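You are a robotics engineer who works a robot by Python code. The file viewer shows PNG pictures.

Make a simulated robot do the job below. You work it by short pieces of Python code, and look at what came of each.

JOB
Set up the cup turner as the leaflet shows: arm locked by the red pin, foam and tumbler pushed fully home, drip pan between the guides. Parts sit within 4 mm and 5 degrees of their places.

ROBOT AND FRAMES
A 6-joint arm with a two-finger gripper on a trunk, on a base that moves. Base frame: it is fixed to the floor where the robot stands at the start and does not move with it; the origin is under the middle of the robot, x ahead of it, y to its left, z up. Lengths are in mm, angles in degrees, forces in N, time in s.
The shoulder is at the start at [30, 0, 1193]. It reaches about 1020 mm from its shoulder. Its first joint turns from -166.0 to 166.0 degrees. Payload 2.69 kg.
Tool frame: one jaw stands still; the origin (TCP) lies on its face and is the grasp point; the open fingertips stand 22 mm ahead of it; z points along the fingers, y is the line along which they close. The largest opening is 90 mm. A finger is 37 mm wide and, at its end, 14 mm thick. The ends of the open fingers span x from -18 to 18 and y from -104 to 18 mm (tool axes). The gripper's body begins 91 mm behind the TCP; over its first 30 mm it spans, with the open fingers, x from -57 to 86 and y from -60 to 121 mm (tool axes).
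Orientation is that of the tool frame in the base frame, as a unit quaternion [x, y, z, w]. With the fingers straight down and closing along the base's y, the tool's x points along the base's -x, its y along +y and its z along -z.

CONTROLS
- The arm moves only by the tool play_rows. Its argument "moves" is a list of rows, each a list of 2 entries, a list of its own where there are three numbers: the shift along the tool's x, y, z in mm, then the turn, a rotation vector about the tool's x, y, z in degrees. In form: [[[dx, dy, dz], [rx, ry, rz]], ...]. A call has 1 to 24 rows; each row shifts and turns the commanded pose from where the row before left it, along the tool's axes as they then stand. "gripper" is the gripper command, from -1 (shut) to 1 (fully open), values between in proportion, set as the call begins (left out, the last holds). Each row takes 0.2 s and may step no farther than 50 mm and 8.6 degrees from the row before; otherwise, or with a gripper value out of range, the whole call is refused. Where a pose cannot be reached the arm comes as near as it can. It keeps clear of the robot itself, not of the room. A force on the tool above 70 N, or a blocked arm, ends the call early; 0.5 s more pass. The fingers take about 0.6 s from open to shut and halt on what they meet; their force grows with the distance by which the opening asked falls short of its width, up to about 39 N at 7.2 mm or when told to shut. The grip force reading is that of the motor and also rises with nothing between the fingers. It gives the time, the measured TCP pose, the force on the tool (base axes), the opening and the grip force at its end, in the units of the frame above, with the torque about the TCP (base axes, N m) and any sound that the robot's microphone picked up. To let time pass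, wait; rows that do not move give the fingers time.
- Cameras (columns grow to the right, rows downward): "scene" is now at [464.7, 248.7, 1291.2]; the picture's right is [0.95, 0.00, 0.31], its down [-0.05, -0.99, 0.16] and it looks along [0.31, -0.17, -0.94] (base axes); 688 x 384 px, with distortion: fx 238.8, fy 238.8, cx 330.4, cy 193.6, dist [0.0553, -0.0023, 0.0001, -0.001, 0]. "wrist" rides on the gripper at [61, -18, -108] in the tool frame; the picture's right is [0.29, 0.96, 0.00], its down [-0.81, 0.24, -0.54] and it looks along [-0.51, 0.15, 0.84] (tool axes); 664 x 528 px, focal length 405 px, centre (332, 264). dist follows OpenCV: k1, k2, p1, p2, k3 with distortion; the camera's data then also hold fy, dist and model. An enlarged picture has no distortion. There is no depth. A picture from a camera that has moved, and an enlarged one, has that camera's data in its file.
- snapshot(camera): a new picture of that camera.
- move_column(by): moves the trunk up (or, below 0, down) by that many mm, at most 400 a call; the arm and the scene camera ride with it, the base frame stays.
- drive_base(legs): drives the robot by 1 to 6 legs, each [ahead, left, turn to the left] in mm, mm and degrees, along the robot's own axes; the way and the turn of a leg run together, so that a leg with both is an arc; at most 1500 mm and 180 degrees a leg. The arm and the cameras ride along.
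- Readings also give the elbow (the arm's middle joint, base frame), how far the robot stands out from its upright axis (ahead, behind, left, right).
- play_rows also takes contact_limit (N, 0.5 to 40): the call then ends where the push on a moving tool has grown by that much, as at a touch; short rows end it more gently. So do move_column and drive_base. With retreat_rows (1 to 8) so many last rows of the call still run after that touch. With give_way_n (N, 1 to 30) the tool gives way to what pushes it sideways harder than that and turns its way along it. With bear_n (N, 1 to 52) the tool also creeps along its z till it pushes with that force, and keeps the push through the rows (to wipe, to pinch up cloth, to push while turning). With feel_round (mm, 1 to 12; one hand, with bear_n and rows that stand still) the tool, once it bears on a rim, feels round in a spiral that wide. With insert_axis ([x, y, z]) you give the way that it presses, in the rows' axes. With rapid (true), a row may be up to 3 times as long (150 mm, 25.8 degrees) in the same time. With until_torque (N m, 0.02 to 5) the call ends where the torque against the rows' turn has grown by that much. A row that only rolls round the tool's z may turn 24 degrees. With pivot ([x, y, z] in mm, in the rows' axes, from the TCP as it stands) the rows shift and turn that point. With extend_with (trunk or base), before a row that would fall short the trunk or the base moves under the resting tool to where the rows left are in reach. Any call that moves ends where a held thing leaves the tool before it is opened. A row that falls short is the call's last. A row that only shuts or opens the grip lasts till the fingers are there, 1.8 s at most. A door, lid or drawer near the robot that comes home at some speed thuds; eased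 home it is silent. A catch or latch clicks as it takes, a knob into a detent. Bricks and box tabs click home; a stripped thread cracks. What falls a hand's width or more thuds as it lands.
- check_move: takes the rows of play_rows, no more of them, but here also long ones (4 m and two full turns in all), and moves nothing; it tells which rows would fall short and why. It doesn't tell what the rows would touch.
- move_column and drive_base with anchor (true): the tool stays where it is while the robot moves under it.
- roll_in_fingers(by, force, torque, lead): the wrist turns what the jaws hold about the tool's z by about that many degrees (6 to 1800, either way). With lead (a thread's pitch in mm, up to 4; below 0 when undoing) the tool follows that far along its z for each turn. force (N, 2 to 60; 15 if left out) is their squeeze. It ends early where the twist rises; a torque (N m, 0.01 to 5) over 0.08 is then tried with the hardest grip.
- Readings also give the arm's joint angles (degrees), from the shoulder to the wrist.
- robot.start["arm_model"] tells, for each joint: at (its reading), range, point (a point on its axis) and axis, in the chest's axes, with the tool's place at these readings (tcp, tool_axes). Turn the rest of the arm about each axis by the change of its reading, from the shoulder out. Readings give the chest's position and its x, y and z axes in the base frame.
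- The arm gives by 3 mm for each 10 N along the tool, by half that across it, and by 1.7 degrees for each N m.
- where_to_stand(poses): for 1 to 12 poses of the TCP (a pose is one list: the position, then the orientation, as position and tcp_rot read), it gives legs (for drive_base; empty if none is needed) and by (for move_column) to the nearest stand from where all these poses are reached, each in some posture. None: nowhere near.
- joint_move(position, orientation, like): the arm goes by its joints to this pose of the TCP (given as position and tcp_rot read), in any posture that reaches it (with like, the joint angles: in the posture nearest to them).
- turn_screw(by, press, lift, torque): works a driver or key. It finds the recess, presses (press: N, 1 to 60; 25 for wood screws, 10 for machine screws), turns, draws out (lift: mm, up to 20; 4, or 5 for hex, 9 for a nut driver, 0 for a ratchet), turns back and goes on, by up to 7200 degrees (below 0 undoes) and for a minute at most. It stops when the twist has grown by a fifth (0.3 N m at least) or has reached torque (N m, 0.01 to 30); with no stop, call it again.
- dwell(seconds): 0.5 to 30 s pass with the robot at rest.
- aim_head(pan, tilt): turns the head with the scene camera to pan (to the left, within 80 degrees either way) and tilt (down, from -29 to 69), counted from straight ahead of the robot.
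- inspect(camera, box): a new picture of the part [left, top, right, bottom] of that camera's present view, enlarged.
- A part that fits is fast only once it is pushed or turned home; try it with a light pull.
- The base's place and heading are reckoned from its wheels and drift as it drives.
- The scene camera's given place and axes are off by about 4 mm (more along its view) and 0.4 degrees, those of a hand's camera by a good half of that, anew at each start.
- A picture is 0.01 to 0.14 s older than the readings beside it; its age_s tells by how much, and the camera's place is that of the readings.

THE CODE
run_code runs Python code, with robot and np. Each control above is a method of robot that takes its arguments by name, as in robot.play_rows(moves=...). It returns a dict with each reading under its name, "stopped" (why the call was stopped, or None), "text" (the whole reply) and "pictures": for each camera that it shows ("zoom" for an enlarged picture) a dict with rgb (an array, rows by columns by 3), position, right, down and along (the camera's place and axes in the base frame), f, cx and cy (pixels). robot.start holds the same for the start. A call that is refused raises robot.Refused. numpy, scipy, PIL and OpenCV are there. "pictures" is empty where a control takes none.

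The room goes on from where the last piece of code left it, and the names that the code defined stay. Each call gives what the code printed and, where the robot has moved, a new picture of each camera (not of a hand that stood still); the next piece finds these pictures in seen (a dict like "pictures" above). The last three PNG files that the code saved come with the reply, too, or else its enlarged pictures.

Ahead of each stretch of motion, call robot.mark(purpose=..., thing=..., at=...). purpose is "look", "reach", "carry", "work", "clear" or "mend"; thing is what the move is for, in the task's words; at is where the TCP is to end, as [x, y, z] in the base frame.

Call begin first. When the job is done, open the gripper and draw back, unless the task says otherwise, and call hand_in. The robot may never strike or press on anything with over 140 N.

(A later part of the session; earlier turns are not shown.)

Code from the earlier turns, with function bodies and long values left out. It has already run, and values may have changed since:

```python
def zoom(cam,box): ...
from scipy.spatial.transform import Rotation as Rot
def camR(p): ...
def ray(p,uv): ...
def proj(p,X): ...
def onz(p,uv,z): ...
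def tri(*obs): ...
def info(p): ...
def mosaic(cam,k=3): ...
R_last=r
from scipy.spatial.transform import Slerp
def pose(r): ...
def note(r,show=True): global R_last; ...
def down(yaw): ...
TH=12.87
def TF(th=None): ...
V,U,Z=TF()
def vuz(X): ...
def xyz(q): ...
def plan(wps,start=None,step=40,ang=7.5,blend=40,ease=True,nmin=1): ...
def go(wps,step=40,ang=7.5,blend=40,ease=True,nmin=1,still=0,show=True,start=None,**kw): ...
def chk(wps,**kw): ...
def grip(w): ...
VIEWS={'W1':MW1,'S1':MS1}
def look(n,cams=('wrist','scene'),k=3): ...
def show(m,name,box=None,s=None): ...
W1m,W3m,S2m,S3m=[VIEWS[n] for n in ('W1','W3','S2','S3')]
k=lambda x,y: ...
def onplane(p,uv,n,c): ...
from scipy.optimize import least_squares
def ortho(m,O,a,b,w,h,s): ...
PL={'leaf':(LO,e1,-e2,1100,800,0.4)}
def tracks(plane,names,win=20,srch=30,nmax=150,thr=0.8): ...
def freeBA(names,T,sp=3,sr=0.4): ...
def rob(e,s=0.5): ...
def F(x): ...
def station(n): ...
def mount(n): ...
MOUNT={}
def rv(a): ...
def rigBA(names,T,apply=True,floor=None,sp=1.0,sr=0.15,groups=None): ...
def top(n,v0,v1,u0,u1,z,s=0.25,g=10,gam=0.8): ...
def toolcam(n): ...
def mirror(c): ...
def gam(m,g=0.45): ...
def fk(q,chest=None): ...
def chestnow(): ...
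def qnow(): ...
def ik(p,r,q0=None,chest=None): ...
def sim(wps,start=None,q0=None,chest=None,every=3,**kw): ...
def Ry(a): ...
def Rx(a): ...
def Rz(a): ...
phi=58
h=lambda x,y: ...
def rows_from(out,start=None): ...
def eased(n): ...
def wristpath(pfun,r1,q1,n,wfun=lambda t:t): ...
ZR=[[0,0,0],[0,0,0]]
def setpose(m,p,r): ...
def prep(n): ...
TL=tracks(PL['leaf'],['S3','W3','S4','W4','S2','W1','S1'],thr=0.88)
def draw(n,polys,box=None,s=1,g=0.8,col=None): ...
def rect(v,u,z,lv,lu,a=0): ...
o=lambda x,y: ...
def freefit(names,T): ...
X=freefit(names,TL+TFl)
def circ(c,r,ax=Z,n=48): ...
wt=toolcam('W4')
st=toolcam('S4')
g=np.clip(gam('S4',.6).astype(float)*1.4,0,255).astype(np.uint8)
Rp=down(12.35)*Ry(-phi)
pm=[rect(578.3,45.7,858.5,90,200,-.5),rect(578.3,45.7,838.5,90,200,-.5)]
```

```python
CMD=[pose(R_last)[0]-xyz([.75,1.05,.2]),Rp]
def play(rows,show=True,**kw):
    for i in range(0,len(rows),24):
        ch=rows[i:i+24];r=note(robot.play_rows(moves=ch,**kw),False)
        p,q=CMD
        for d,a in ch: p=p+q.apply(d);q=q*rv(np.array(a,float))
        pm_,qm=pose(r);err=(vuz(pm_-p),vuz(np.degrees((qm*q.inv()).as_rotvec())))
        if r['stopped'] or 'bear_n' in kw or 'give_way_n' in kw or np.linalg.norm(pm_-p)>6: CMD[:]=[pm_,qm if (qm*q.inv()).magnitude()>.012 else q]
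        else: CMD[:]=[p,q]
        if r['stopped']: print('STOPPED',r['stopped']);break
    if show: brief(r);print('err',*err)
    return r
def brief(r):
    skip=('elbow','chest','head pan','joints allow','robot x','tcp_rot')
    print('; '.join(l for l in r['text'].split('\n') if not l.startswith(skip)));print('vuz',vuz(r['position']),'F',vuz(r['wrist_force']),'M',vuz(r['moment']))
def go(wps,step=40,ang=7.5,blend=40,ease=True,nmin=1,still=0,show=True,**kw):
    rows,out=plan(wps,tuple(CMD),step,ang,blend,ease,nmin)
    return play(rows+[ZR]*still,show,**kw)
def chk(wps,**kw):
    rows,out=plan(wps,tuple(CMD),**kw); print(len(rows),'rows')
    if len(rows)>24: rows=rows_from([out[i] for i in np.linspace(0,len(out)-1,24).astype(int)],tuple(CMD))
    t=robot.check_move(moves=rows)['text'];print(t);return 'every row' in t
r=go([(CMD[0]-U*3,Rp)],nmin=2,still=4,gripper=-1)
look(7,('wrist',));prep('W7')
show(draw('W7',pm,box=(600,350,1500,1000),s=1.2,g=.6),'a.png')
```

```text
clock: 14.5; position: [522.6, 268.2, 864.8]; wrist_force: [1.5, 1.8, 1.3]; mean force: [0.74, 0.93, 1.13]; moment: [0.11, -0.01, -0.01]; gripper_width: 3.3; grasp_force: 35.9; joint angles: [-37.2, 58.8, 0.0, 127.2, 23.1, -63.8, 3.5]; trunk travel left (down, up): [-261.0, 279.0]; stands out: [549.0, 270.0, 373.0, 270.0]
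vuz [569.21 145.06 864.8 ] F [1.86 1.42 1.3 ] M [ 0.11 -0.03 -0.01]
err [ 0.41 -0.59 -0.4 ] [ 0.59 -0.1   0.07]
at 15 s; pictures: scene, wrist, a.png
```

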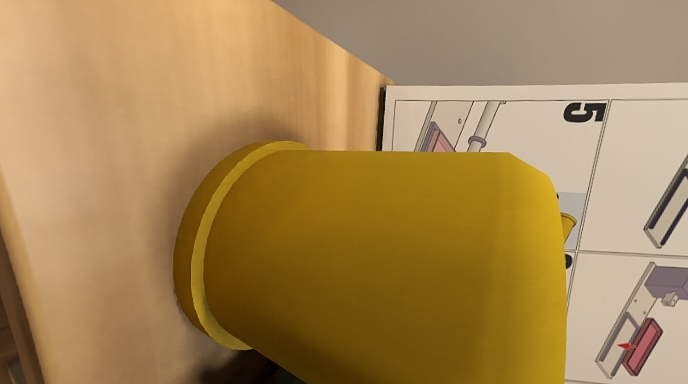

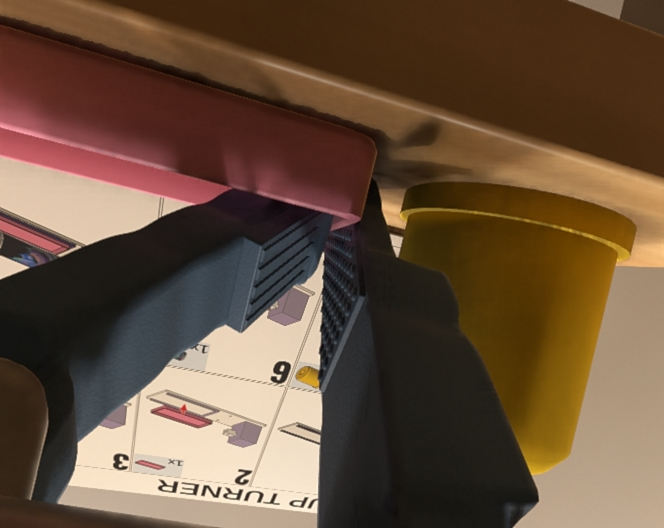

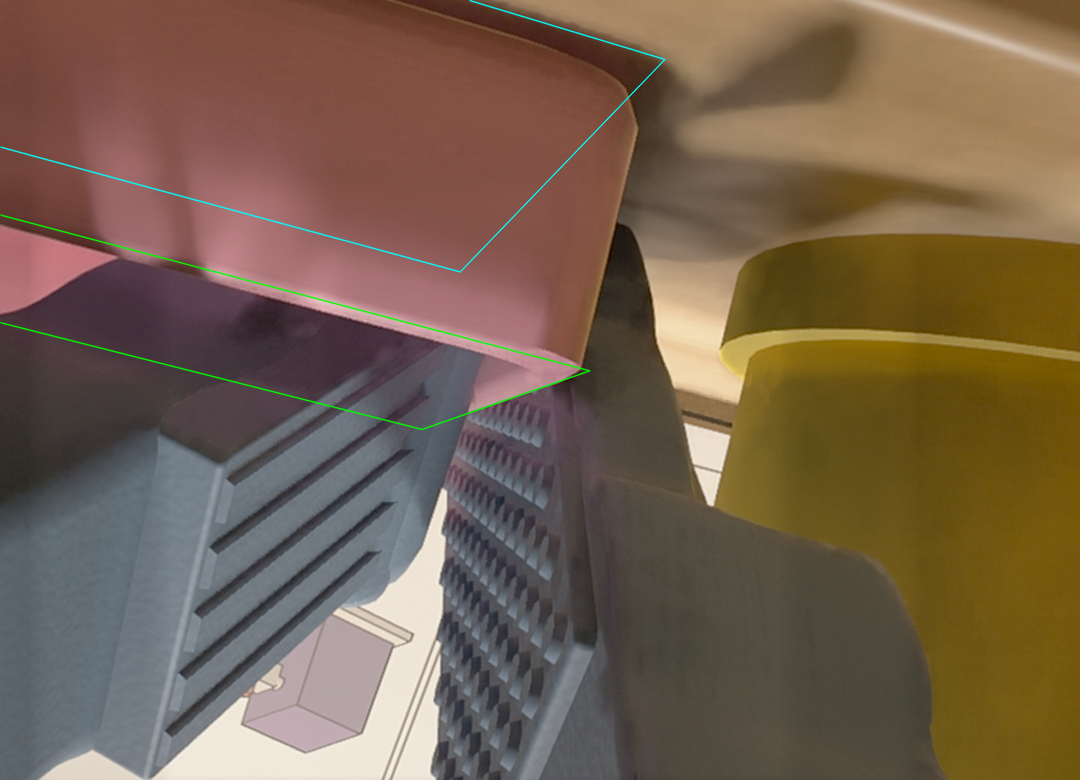

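```python
print('room right',[vuz(onz(S2m,k(*q),0)).round(0) for q in [(895,768),(1058,742),(610,812)]],[vuz(onz(S3m,k(*q),0)).round(0) for q in [(172,580),(228,805),(560,820)]])
Rq=down(TH+90)*Ry(-phi)
robot.mark(purpose='carry',thing='drip pan',at=xyz([599.5,-249.5,875]).round(1).tolist())
r=go([(xyz([568,143,888]),Rp),(xyz([566,100,903]),Rp)],step=14,blend=12,still=2)
look(8);prep('W8');prep('S8')
def attach(P,n_from,n_to):
    a,b=VIEWS[n_from]['tcp'];c,d=VIEWS[n_to]['tcp'];return c+d.apply(b.inv().apply(P-a))
show(draw('W8',[attach(P,'W7','W8') for P in pm],box=(0,0,1500,1000),s=.8,g=.6),'a.png')
```

```text
room right [array([  630., -1164.,     0.]), array([ 1087., -1176.,     0.]), array([ -198., -1138.,     0.])] [array([-583., -557.,    0.]), array([ -586., -1105.,     0.]), array([  157., -1151.,     0.])]
clock: 16.4; position: [528.8, 224.0, 905.6]; wrist_force: [0.1, 0.6, -0.4]; mean force: [-0.02, -0.01, -0.99]; moment: [0.08, 0.06, -0.02]; gripper_width: 3.3; grasp_force: 36.0; joint angles: [-30.8, 52.5, 0.0, 133.2, 17.3, -63.5, 2.6]; trunk travel left (down, up): [-261.0, 279.0]; stands out: [555.0, 270.0, 329.0, 270.0]
vuz [565.41 100.59 905.6 ] F [ 0.23  0.56 -0.4 ] M [ 0.09  0.04 -0.02]
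err [-0.59  0.59  2.6 ] [ 0.5  -0.03  0.  ]
at 16 s; pictures: scene, wrist, a.png
```

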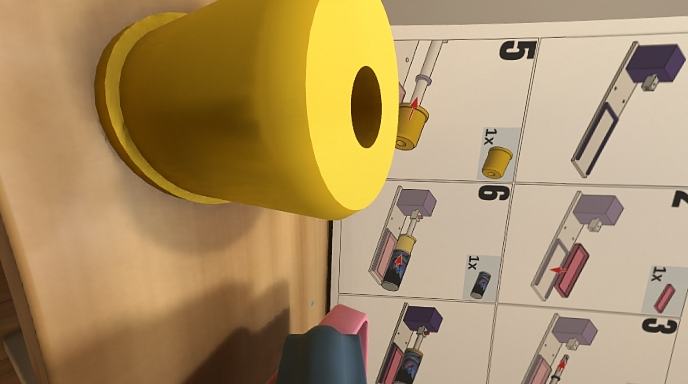

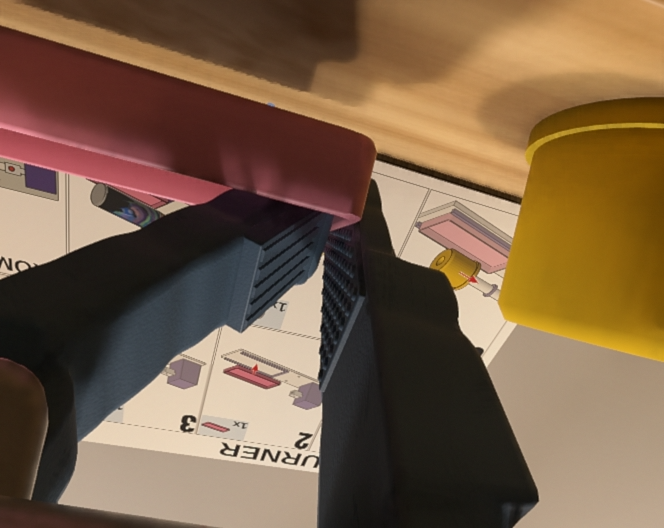

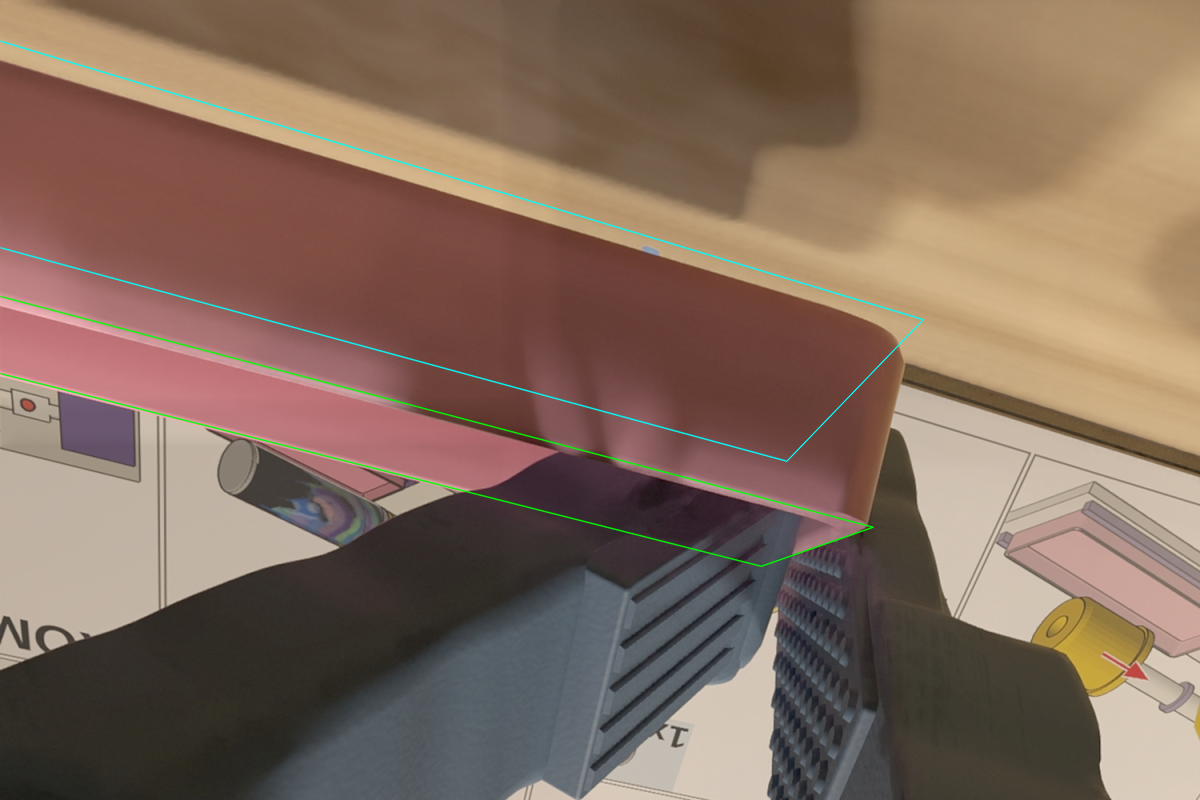

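```python
LB=xyz([651,-146,841]);La=xyz([683.3,270,841])-LB;Lb=xyz([809,-158.5,1096])-LB
def dleaf(P):
    P=np.atleast_2d(P)-LB;a=np.clip(P@La/(La@La),0,1);b=np.clip(P@Lb/(Lb@Lb),0,1)
    return np.linalg.norm(P-a[:,None]*La-b[:,None]*Lb,axis=1).min()
def dense(P,n=8): return np.vstack([np.linspace(P[i],P[i+1],n) for i in range(len(P)-1)])
a,b=VIEWS['W7']['tcp'];panT=[b.inv().apply(P-a) for P in pm];panD=np.vstack([dense(P) for P in panT])
wps=[(xyz([548,-70,905]),down(TH+14)*Ry(-phi)),(xyz([560,-200,905]),down(TH+55)*Ry(-phi)),(xyz([594,-249.5,893]),Rq)]
rows,out=plan(wps,tuple(CMD),step=35,ang=6.5)
print(len(rows),[round(dleaf(p+r.apply(panD))) for p,r in out]);sim(wps,step=35,ang=6.5)
ok=chk(wps+[(xyz([602,-249.5,873]),Rq)],step=35,ang=6.5)
if ok and min(dleaf(p+r.apply(panD)) for p,r in out)>25:
    r=go(wps,step=35,ang=6.5,still=1)
    look(9);prep('W9');prep('S9')
    gm=[xyz([[596.5,-193.5,856.5],[800.5,-193.5,856.5],[800.5,-287.3,856.5],[596.5,-287.3,856.5]])]
    p,q=VIEWS['W9']['tcp']
    show(draw('W9',[p+q.apply(P) for P in panT]+gm,s=.7,g=.6),'a.png');print(vuz(p+q.apply(panT[1])))
```

```text
19 [48, 42, 39, 39, 40, 39, 37, 34, 35, 37, 40, 45, 48, 48, 47, 47, 47, 47, 46]
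0 [564.  89. 906.] [-29.  52. 134.  14. -64.   2.] 0.0
3 [555.  -4. 905.] [ -8.  53. 137. -12. -67.  -2.] 0.0
6 [550. -90. 905.] [ 12.  53. 131. -44. -60.  -3.] 0.0
9 [ 555. -150.  905.] [ 23.  55. 115. -82. -56.  11.] 0.0
12 [ 564. -203.  904.] [  28.   61.   95. -112.  -65.   27.] 0.0
15 [ 581. -231.  898.] [  27.   70.   72. -130.  -80.   34.] 0.0
18 [ 594. -250.  893.] [  25.   79.   51. -138.  -93.   37.] 0.0
19 rows
every row is in reach
clock: 21.3; position: [636.4, -111.8, 891.2]; wrist_force: [0.9, 0.8, -0.8]; moment: [-0.03, 0.08, 0.05]; gripper_width: 3.3; grasp_force: 36.2; joint angles: [25.4, 78.5, 0.0, 52.1, -138.0, -92.9, 36.2]; trunk travel left (down, up): [-261.0, 279.0]; stands out: [741.0, 270.0, 270.0, 371.0]
vuz [ 595.51 -250.74  891.2 ] F [ 1.06  0.58 -0.8 ] M [-0.01  0.08  0.05]
err [ 1.51 -1.24 -1.8 ] [ 0.19 -0.42 -0.1 ]
[[ 595.39 -195.74  864.98]
 [ 795.36 -196.25  868.53]
 [ 795.13 -286.25  868.38]
 [ 595.16 -285.74  864.83]
 [ 595.39 -195.74  864.98]]
at 21 s; pictures: scene, wrist, a.png
```

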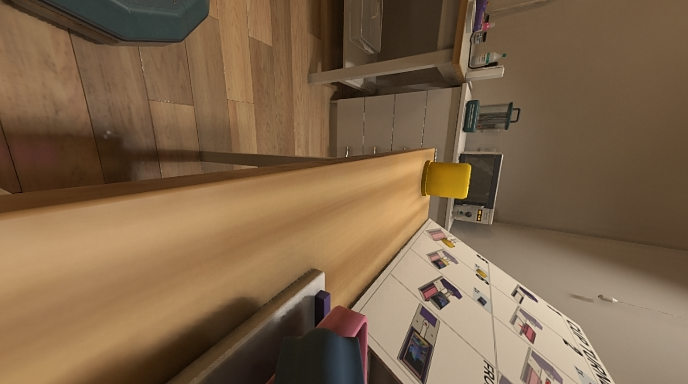

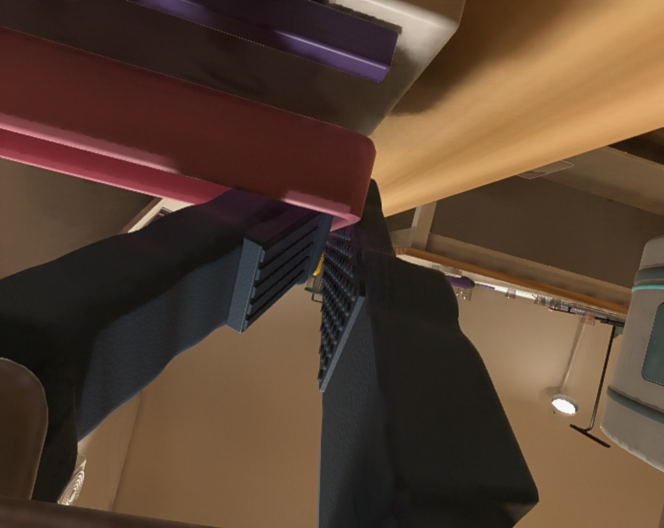

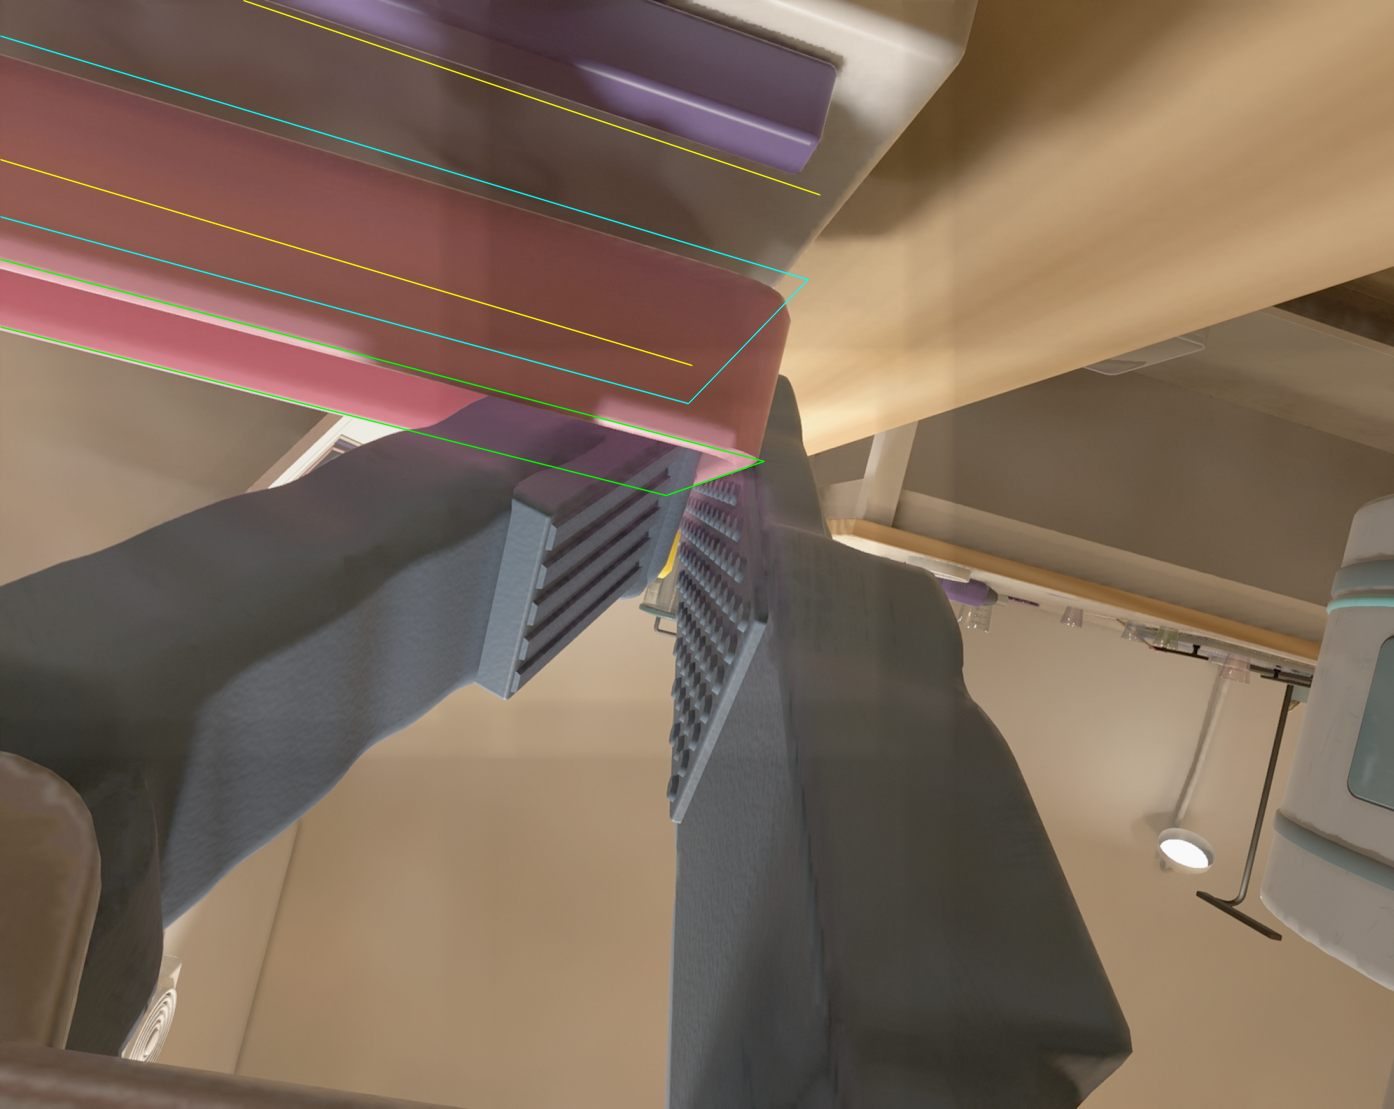

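```python
# leaflet plane from the adjusted tracks
XL=X[:len(TL)];c0=np.median(XL,0);nn=np.cross(PL['leaf'][1],PL['leaf'][2]);m_=np.ones(len(XL),bool);c0=PL['leaf'][0]
for th in (6,2,1,.6):
    m_=np.abs((XL-c0)@nn)<th;c0=XL[m_].mean(0);nn=np.linalg.svd(XL[m_]-c0)[2][2]
print(m_.sum(),len(XL),((XL[m_]-c0)@nn).std())
nn*=np.sign(nn[2]);e1=np.cross(nn,Z);e1/=np.linalg.norm(e1);e1*=np.sign(-e1[1]);e2=np.cross(nn,e1);O_=PL['leaf'][0];O_=O_-nn*((O_-c0)@nn)
PL['leaf']=(O_,e1,-e2,1100,800,0.4);LN,LC=nn,nn@c0
def camat(n,p,r):
    m=dict(VIEWS[n]);mp,mr=MOUNT[mount(n)];setpose(m,p+r.apply(mp),r*mr);return m
def leafobs(ns,refs=('S2','S4','W1'),**kw):
    obs=[]
    for t in tracks(PL['leaf'],list(ns)+list(refs),**kw):
        rr=[onplane(VIEWS[a],t[a],LN,LC) for a in refs if a in t]
        if rr:
            for n in ns:
                if n in t: obs.append((n,np.median(rr,0),t[n]))
    return obs
def localize(ns,obs,sp=1.2,sr=.2,spx=1.0):
    p0,r0=pose(VIEWS[ns[0]]['read'])
    def E(x):
        cs={n:camat(n,p0+x[:3],rv(x[3:])*r0) for n in ns}
        return np.vstack([proj(cs[n],np.array([o[1] for o in obs if o[0]==n]))-np.array([o[2] for o in obs if o[0]==n]) for n in ns if any(o[0]==n for o in obs)])
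    pi_,ri_=VIEWS[ns[0]]['tcp'];x=np.r_[pi_-p0,np.degrees((ri_*r0.inv()).as_rotvec())]
    for s_ in (6*spx,spx): x=least_squares(lambda x:np.r_[rob(E(x),s_),x[:3]/sp,x[3:]/sr],x).x
    print(len(obs),'obs px',np.percentile(np.linalg.norm(E(x),axis=1),[50,80]),'corr',vuz(x[:3]),vuz(x[3:]))
    for n in ns:
        m=camat(n,p0+x[:3],rv(x[3:])*r0);VIEWS[n].update(m);VIEWS[n]['tcp']=(p0+x[:3],rv(x[3:])*r0)
    return x
obs=leafobs(['S9'],thr=.75);localize(['W9','S9'],obs)
p,q=VIEWS['W9']['tcp'];print(vuz(p+q.apply(panT[1])))
show(np.vstack([draw('W9',[p+q.apply(P) for P in panT]+gm,box=(400,0,1500,400),g=.6),draw('S9',[p+q.apply(P) for P in panT]+gm,box=(700,780,1250,1152),s=2,g=.6)]),'a.png')
show(np.hstack([top(n,570,820,-315,-165,856,0.28) for n in ('W1','S2','W3')]),'c.png')
```

```text
85 248 0.22375110691423974
155 obs px [0.49 1.42] corr [-1.45  1.74 -0.72] [ 0.44  0.95 -0.31]
[[ 593.81 -193.8   864.68]
 [ 793.8  -195.41  864.9 ]
 [ 793.08 -285.4   864.08]
 [ 593.09 -283.79  863.86]
 [ 593.81 -193.8   864.68]]
at 21 s; pictures: a.png, c.png
```

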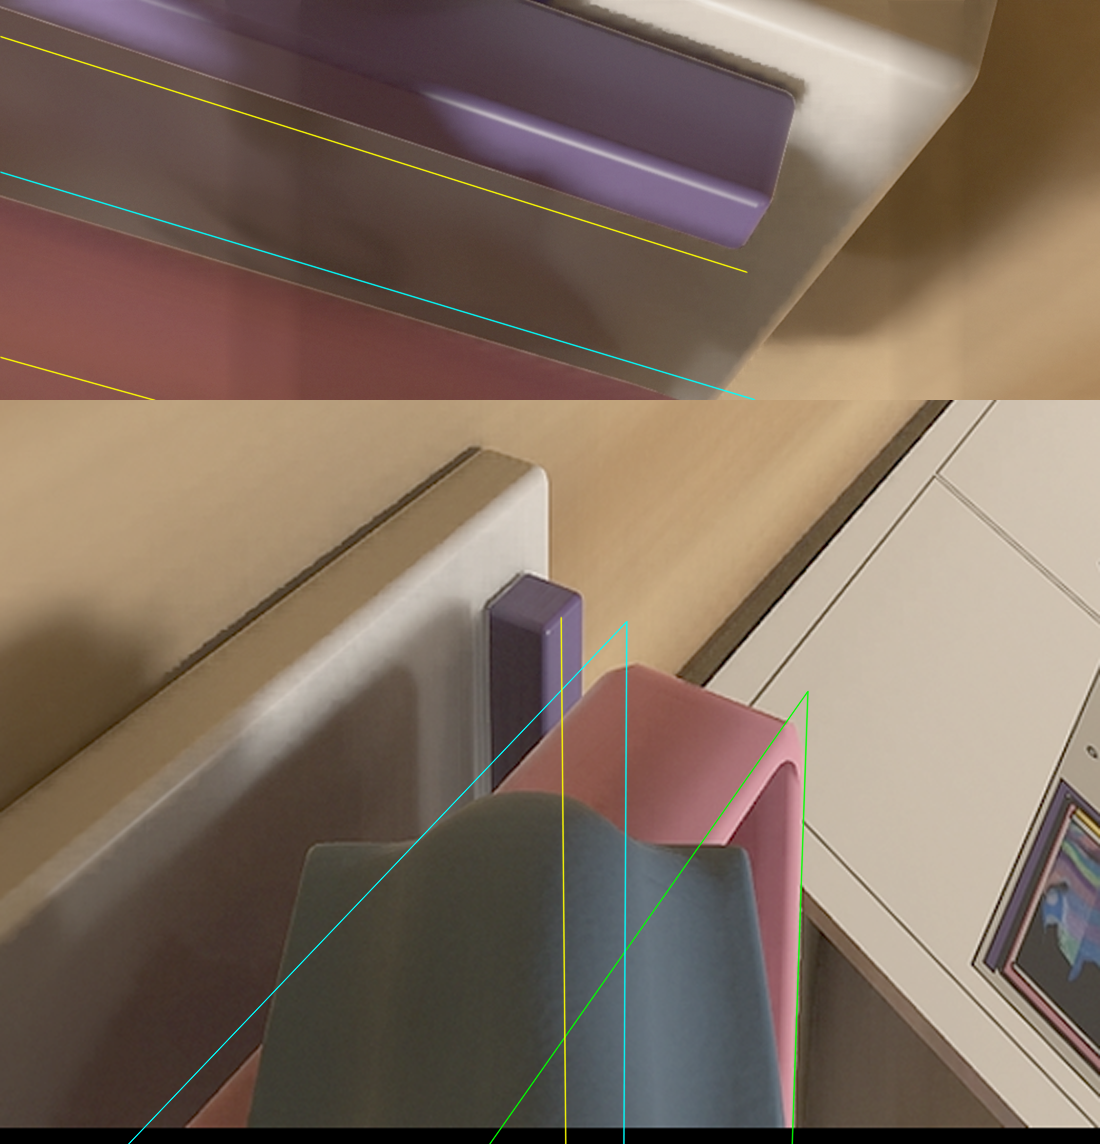

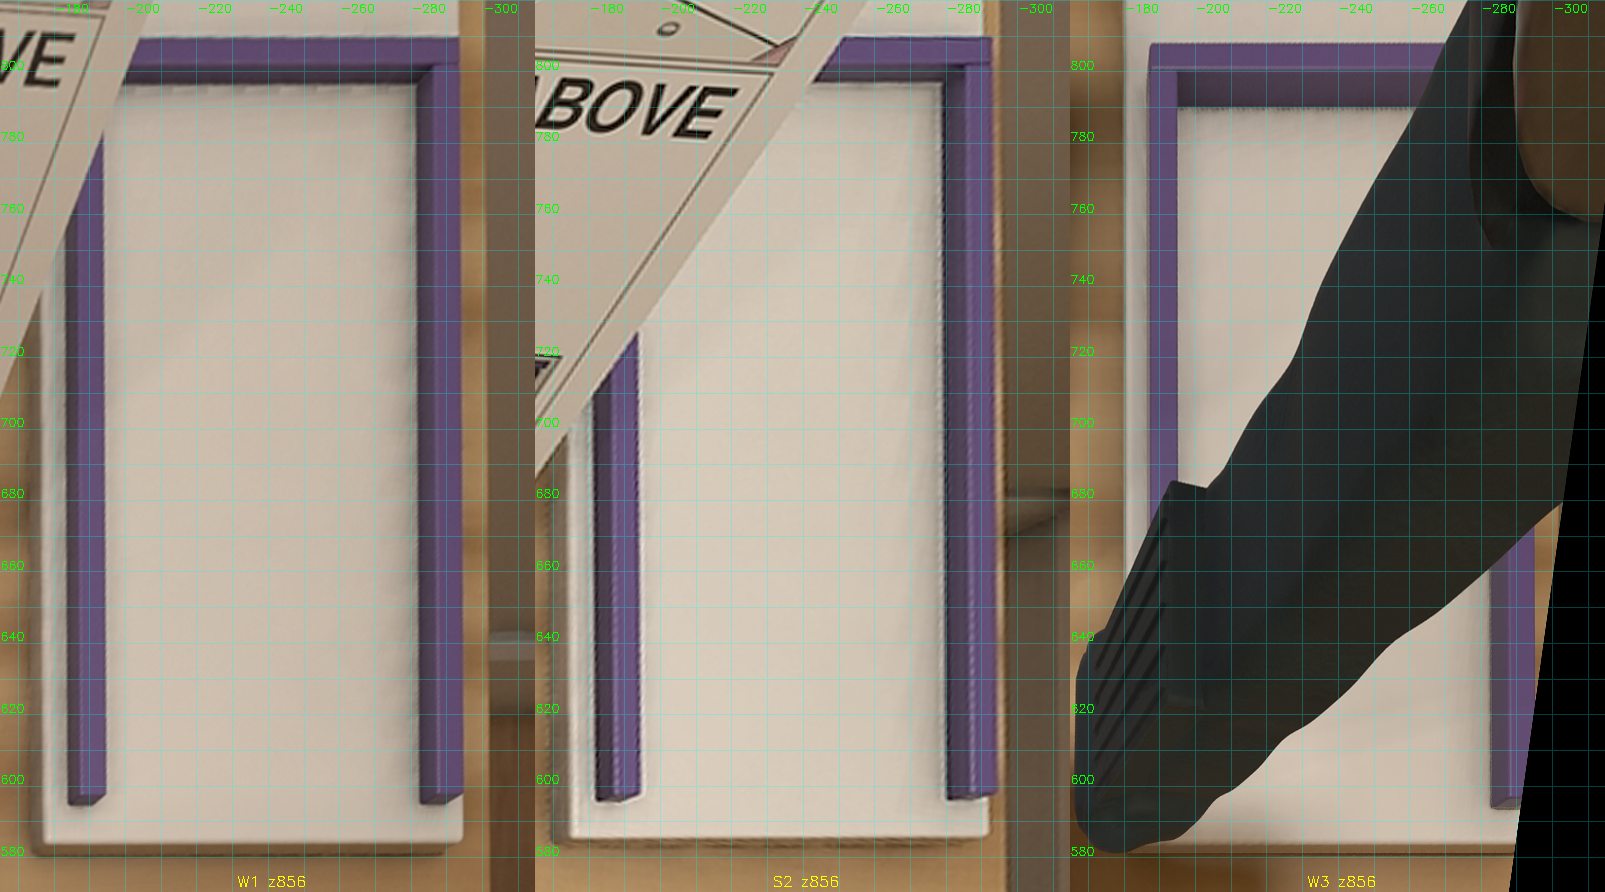

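```python
c=CMD[0].copy();Rq2=Rz(.45)*CMD[1]
r=go([(c+xyz([3,-2.7,-5]),Rq2),(c+xyz([4,-2.7,-13]),Rq2),(c+xyz([7.5,-2.7,-17.5]),Rq2)],step=4,blend=2,still=2,contact_limit=4)
look(10);prep('W10');prep('S10')
obs=leafobs(['S10'],thr=.75);localize(['W10','S10'],obs)
gm=[xyz([[598.3,-194.7,855],[802.3,-194.7,855],[802.3,-288.7,855],[598.3,-288.7,855]])]
p,q=VIEWS['W10']['tcp'];print(vuz(p+q.apply(panT[1])))
show(np.vstack([draw('W10',[p+q.apply(P) for P in panT]+gm,box=(0,50,1500,750),s=.8,g=.6),draw('S10',[p+q.apply(P) for P in panT]+gm,box=(700,780,1300,1152),s=2,g=.6)]),'a.png')
```

```text
clock: 23.2; position: [644.8, -113.0, 875.5]; wrist_force: [-0.8, 2.3, -0.3]; mean force: [-1.07, 2.16, -0.51]; moment: [-0.01, 0.13, 0.11]; gripper_width: 3.3; grasp_force: 35.5; joint angles: [25.2, 82.4, 0.0, 46.3, -137.9, -94.6, 37.7]; trunk travel left (down, up): [-261.0, 279.0]; stands out: [751.0, 270.0, 270.0, 372.0]
vuz [ 603.43 -253.78  875.5 ] F [-0.27  2.42 -0.3 ] M [0.02 0.13 0.11]
err [ 1.93 -1.58 -0.  ] [ 0.26 -0.18 -0.31]
163 obs px [0.45 1.69] corr [-1.14  1.74 -0.7 ] [0.54 0.77 0.  ]
[[ 601.48 -196.77  849.18]
 [ 801.48 -196.46  849.2 ]
 [ 801.62 -286.45  848.1 ]
 [ 601.62 -286.76  848.07]
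 [ 601.48 -196.77  849.18]]
at 23 s; pictures: scene, wrist, a.png
```

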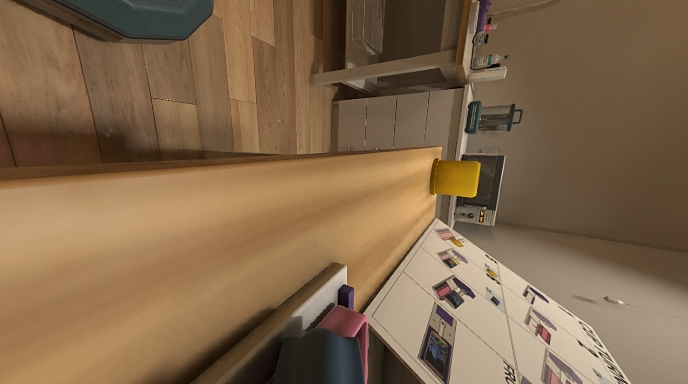

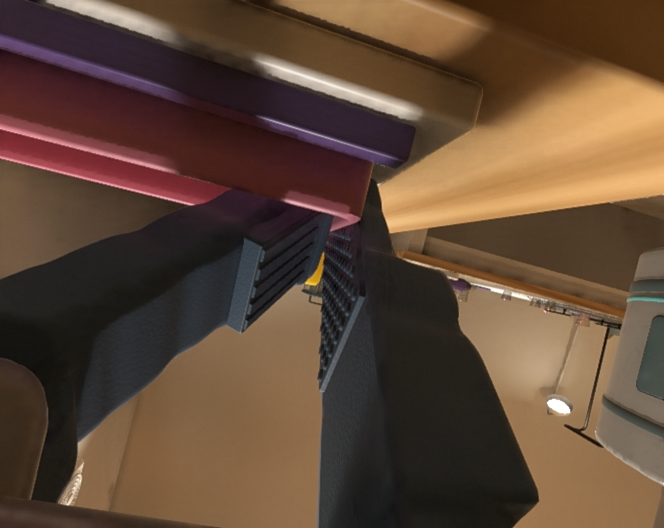

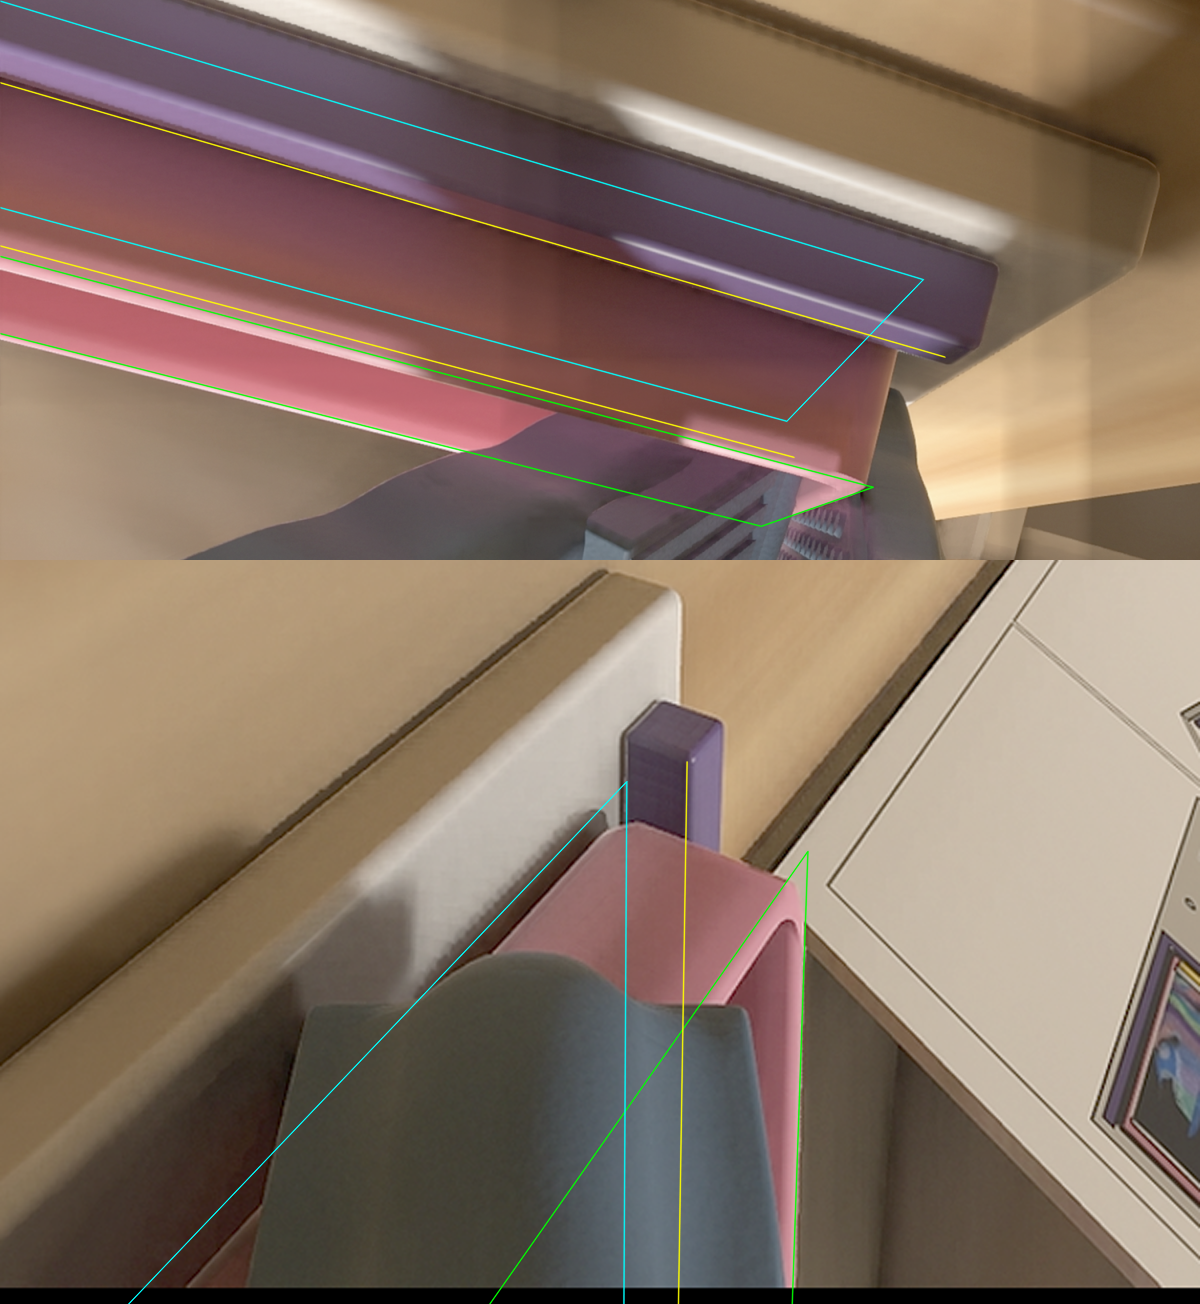

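```python
c=CMD[0].copy();R_=CMD[1]
r=go([(c+xyz([-.3,0,-1.8]),R_)],nmin=2,contact_limit=3)
robot.mark(purpose='clear',thing='drip pan',at=xyz([585,-255,960]).round(1).tolist())
r=play([ZR],gripper=grip(13))
c=CMD[0].copy()
r=go([(c+xyz([-2.5,0,4]),R_),(c+xyz([-4,0,30]),R_),(c+xyz([-18,0,85]),R_)],step=20,blend=6)
```

```text
STOPPED stopped in row 2: the force on the tool changed by as much as was asked; the commanded pose now lies on the row's line, as far along as the tool got
clock: 24.3; position: [644.2, -112.5, 873.6]; wrist_force: [-0.1, 1.2, -1.6]; moment: [0.0, 0.08, 0.09]; gripper_width: 3.3; grasp_force: 36.2; joint angles: [25.2, 82.3, 0.0, 46.5, -137.9, -94.4, 37.5]; trunk travel left (down, up): [-261.0, 279.0]; stands out: [750.0, 270.0, 270.0, 371.0]; stopped in row 2: the force on the tool changed by as much as was asked; the commanded pose now lies on the row's line, as far along as the tool got
vuz [ 602.96 -253.16  873.6 ] F [ 0.17  1.19 -1.6 ] M [0.02 0.08 0.09]
err [ 1.76 -0.96 -0.1 ] [ 0.37 -0.16 -0.2 ]
clock: 25.1; position: [644.5, -113.9, 874.6]; wrist_force: [0.0, -0.3, -0.4]; mean force: [-0.16, 0.95, -0.42]; moment: [-0.01, 0.0, -0.01]; gripper_width: 12.9; grasp_force: 0.1; joint angles: [25.3, 82.6, 0.0, 45.9, -137.9, -94.7, 37.8]; trunk travel left (down, up): [-261.0, 279.0]; stands out: [751.0, 270.0, 270.0, 373.0]
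vuz [ 602.94 -254.59  874.6 ] F [-0.07 -0.29 -0.4 ] M [-0.01  0.   -0.01]
err [-0.02 -1.43  1.  ] [ 0.33 -0.12 -0.28]
clock: 27.0; position: [626.3, -116.7, 958.4]; wrist_force: [-0.7, 0.3, -0.6]; moment: [0.01, -0.05, 0.0]; gripper_width: 12.9; grasp_force: 0.0; joint angles: [26.1, 70.0, 0.0, 59.3, -138.5, -94.5, 36.7]; trunk travel left (down, up): [-261.0, 279.0]; stands out: [732.0, 270.0, 270.0, 376.0]
vuz [ 584.57 -253.27  958.4 ] F [-0.62  0.45 -0.6 ] M [-0.   -0.05  0.  ]
err [-0.38 -0.11 -0.2 ] [ 0.33 -0.12 -0.28]
at 27 s; pictures: scene, wrist
```

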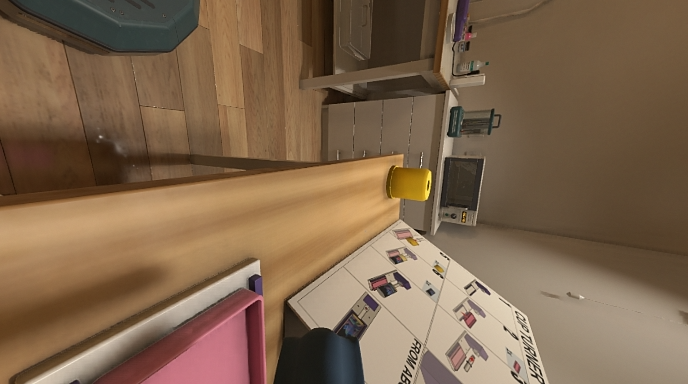

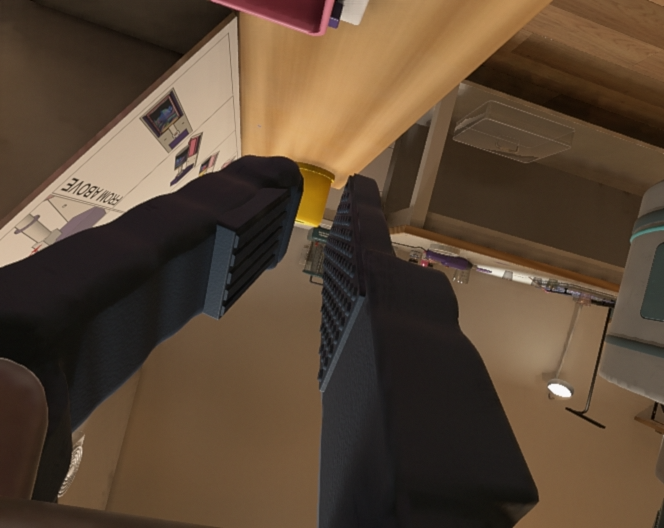

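```python
def wristpath(pfun,r1,q1,n,wfun=lambda t:t):
    q0=qnow();p0,r0=CMD;d0=r0*fk(q0)[1].inv();d1=r1*fk(q1)[1].inv();sl=Slerp([0,1],Rot.concatenate([d0,d1]));out=[];qa=q0[:3];Q=[]
    for t in eased(n):
        t=min(t,1.);w=wfun(t);qw=q0[3:]*(1-w)+q1[3:]*w;p=pfun(t)
        qa=least_squares(lambda a:fk(np.r_[a,qw])[0]-p,qa).x;Q.append(np.r_[qa,qw])
        out.append((p,sl(t)*fk(np.r_[qa,qw])[1]))
    return out,np.array(Q)
t1=xyz([580,-200,1170]);R1=down(TH-90);q1,e=ik(t1,R1,np.array([5,20,100,0,50,80.]));print(q1,e)
p0=CMD[0].copy()
out,Q=wristpath(lambda t:p0*(1-t)+t1*t+(Z*30-V*20)*np.sin(np.pi*t),R1,q1,30);rows=rows_from(out,tuple(CMD))
print(max(np.linalg.norm(r[1]) for r in rows))
for i in range(0,30,2):
    p,r=out[i];print(i,Q[i].round(0),vuz(p).round(0),vuz(r.apply([0,0,1])),round(dleaf(p+r.apply([[0,0,22],[45,120,-70],[-45,120,-70],[86,-18,-91]]))))
print(robot.check_move(moves=rows[:24])['text'])
```

```text
[ 6.19 27.92 87.27 -0.13 64.68 70.99] 1.1262262232917504e-05
8.388760340479397
0 [  26.   69.   62. -137.  -93.   37.] [ 584. -253.  962.] [ 0.03  0.85 -0.53] 142
2 [  29.   61.   76. -128.  -83.   39.] [ 580. -249.  981.] [ 0.24  0.83 -0.51] 148
4 [  30.   53.   91. -118.  -71.   42.] [ 575. -245. 1003.] [ 0.44  0.73 -0.53] 157
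6 [  30.   44.  103. -109.  -60.   44.] [ 571. -242. 1023.] [ 0.58  0.58 -0.57] 166
8 [ 28.  37. 113. -99. -49.  47.] [ 568. -238. 1043.] [ 0.66  0.41 -0.63] 175
10 [ 24.  30. 119. -89. -37.  49.] [ 565. -234. 1061.] [ 0.7   0.23 -0.68] 185
12 [ 20.  24. 123. -79. -26.  51.] [ 563. -230. 1079.] [ 0.69  0.07 -0.72] 194
14 [ 15.  20. 125. -69. -15.  54.] [ 562. -227. 1094.] [ 0.66 -0.08 -0.75] 202
16 [ 10.  18. 125. -59.  -4.  56.] [ 563. -223. 1109.] [ 0.6  -0.2  -0.77] 209
18 [  6.  17. 122. -50.   8.  59.] [ 564. -219. 1121.] [ 0.52 -0.29 -0.8 ] 215
20 [  3.  17. 117. -40.  19.  61.] [ 566. -215. 1133.] [ 0.42 -0.34 -0.84] 208
22 [  2.  19. 111. -30.  30.  64.] [ 569. -211. 1143.] [ 0.31 -0.34 -0.89] 197
24 [  2.  21. 104. -20.  42.  66.] [ 572. -208. 1152.] [ 0.19 -0.29 -0.94] 193
26 [  3.  24.  96. -10.  53.  68.] [ 576. -204. 1161.] [ 0.09 -0.17 -0.98] 187
28 [ 6. 27. 89. -2. 63. 71.] [ 579. -201. 1169.] [ 0.01 -0.03 -1.  ] 181
every row is in reach
at 27 s; pictures: scene, wrist
```

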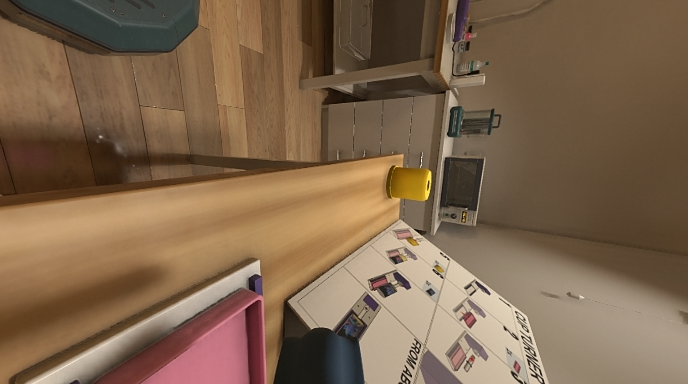

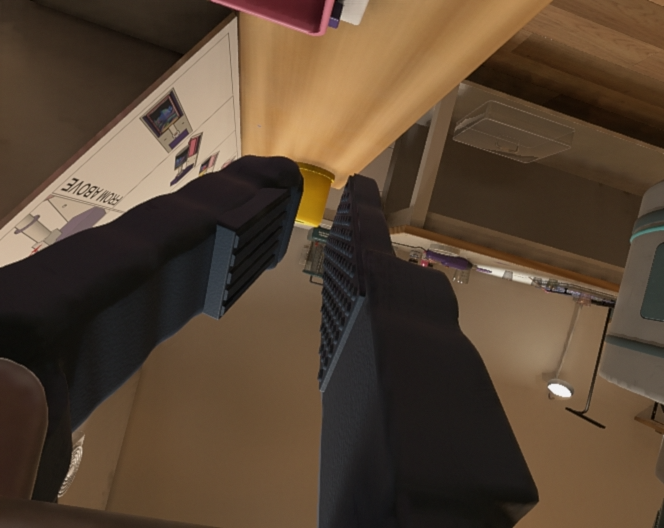

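```python
robot.mark(purpose='reach',thing='arm',at=xyz([850,-200,1170]).round(1).tolist())
r=play(rows[:9],gripper=grip(45));look(11);prep('W11');prep('S11')
r=play(rows[9:]);look(12);prep('W12');prep('S12')
show('W11','a.png',s=.5);show('S11','b.png',s=.6);show('S12','c.png',s=.75)
```

```text
clock: 29.2; position: [604.9, -106.5, 1041.4]; wrist_force: [1.0, 0.1, -0.1]; moment: [-0.01, 0.02, 0.03]; gripper_width: 44.6; grasp_force: 0.1; joint angles: [28.4, 36.6, 0.0, 112.6, -99.2, -49.3, 46.4]; trunk travel left (down, up): [-261.0, 279.0]; stands out: [663.0, 270.0, 270.0, 301.0]
vuz [ 565.98 -238.56 1041.4 ] F [ 1.   -0.13 -0.1 ] M [-0.01  0.02  0.03]
err [-1.86 -0.67 -1.47] [ 0.22 -0.27 -0.02]
clock: 34.1; position: [607.4, -65.9, 1170.3]; wrist_force: [1.0, -0.2, 0.1]; moment: [-0.03, -0.01, -0.01]; gripper_width: 44.6; grasp_force: 0.0; joint angles: [6.6, 27.2, 0.0, 88.0, 0.3, 64.4, 70.3]; trunk travel left (down, up): [-261.0, 279.0]; stands out: [732.0, 270.0, 270.0, 270.0]
vuz [ 577.46 -199.54 1170.3 ] F [ 0.93 -0.42  0.1 ] M [-0.03 -0.   -0.01]
err [-2.54  0.46  0.3 ] [ 0.14 -0.18  0.04]
at 34 s; pictures: scene, wrist, a.png, b.png, c.png
```

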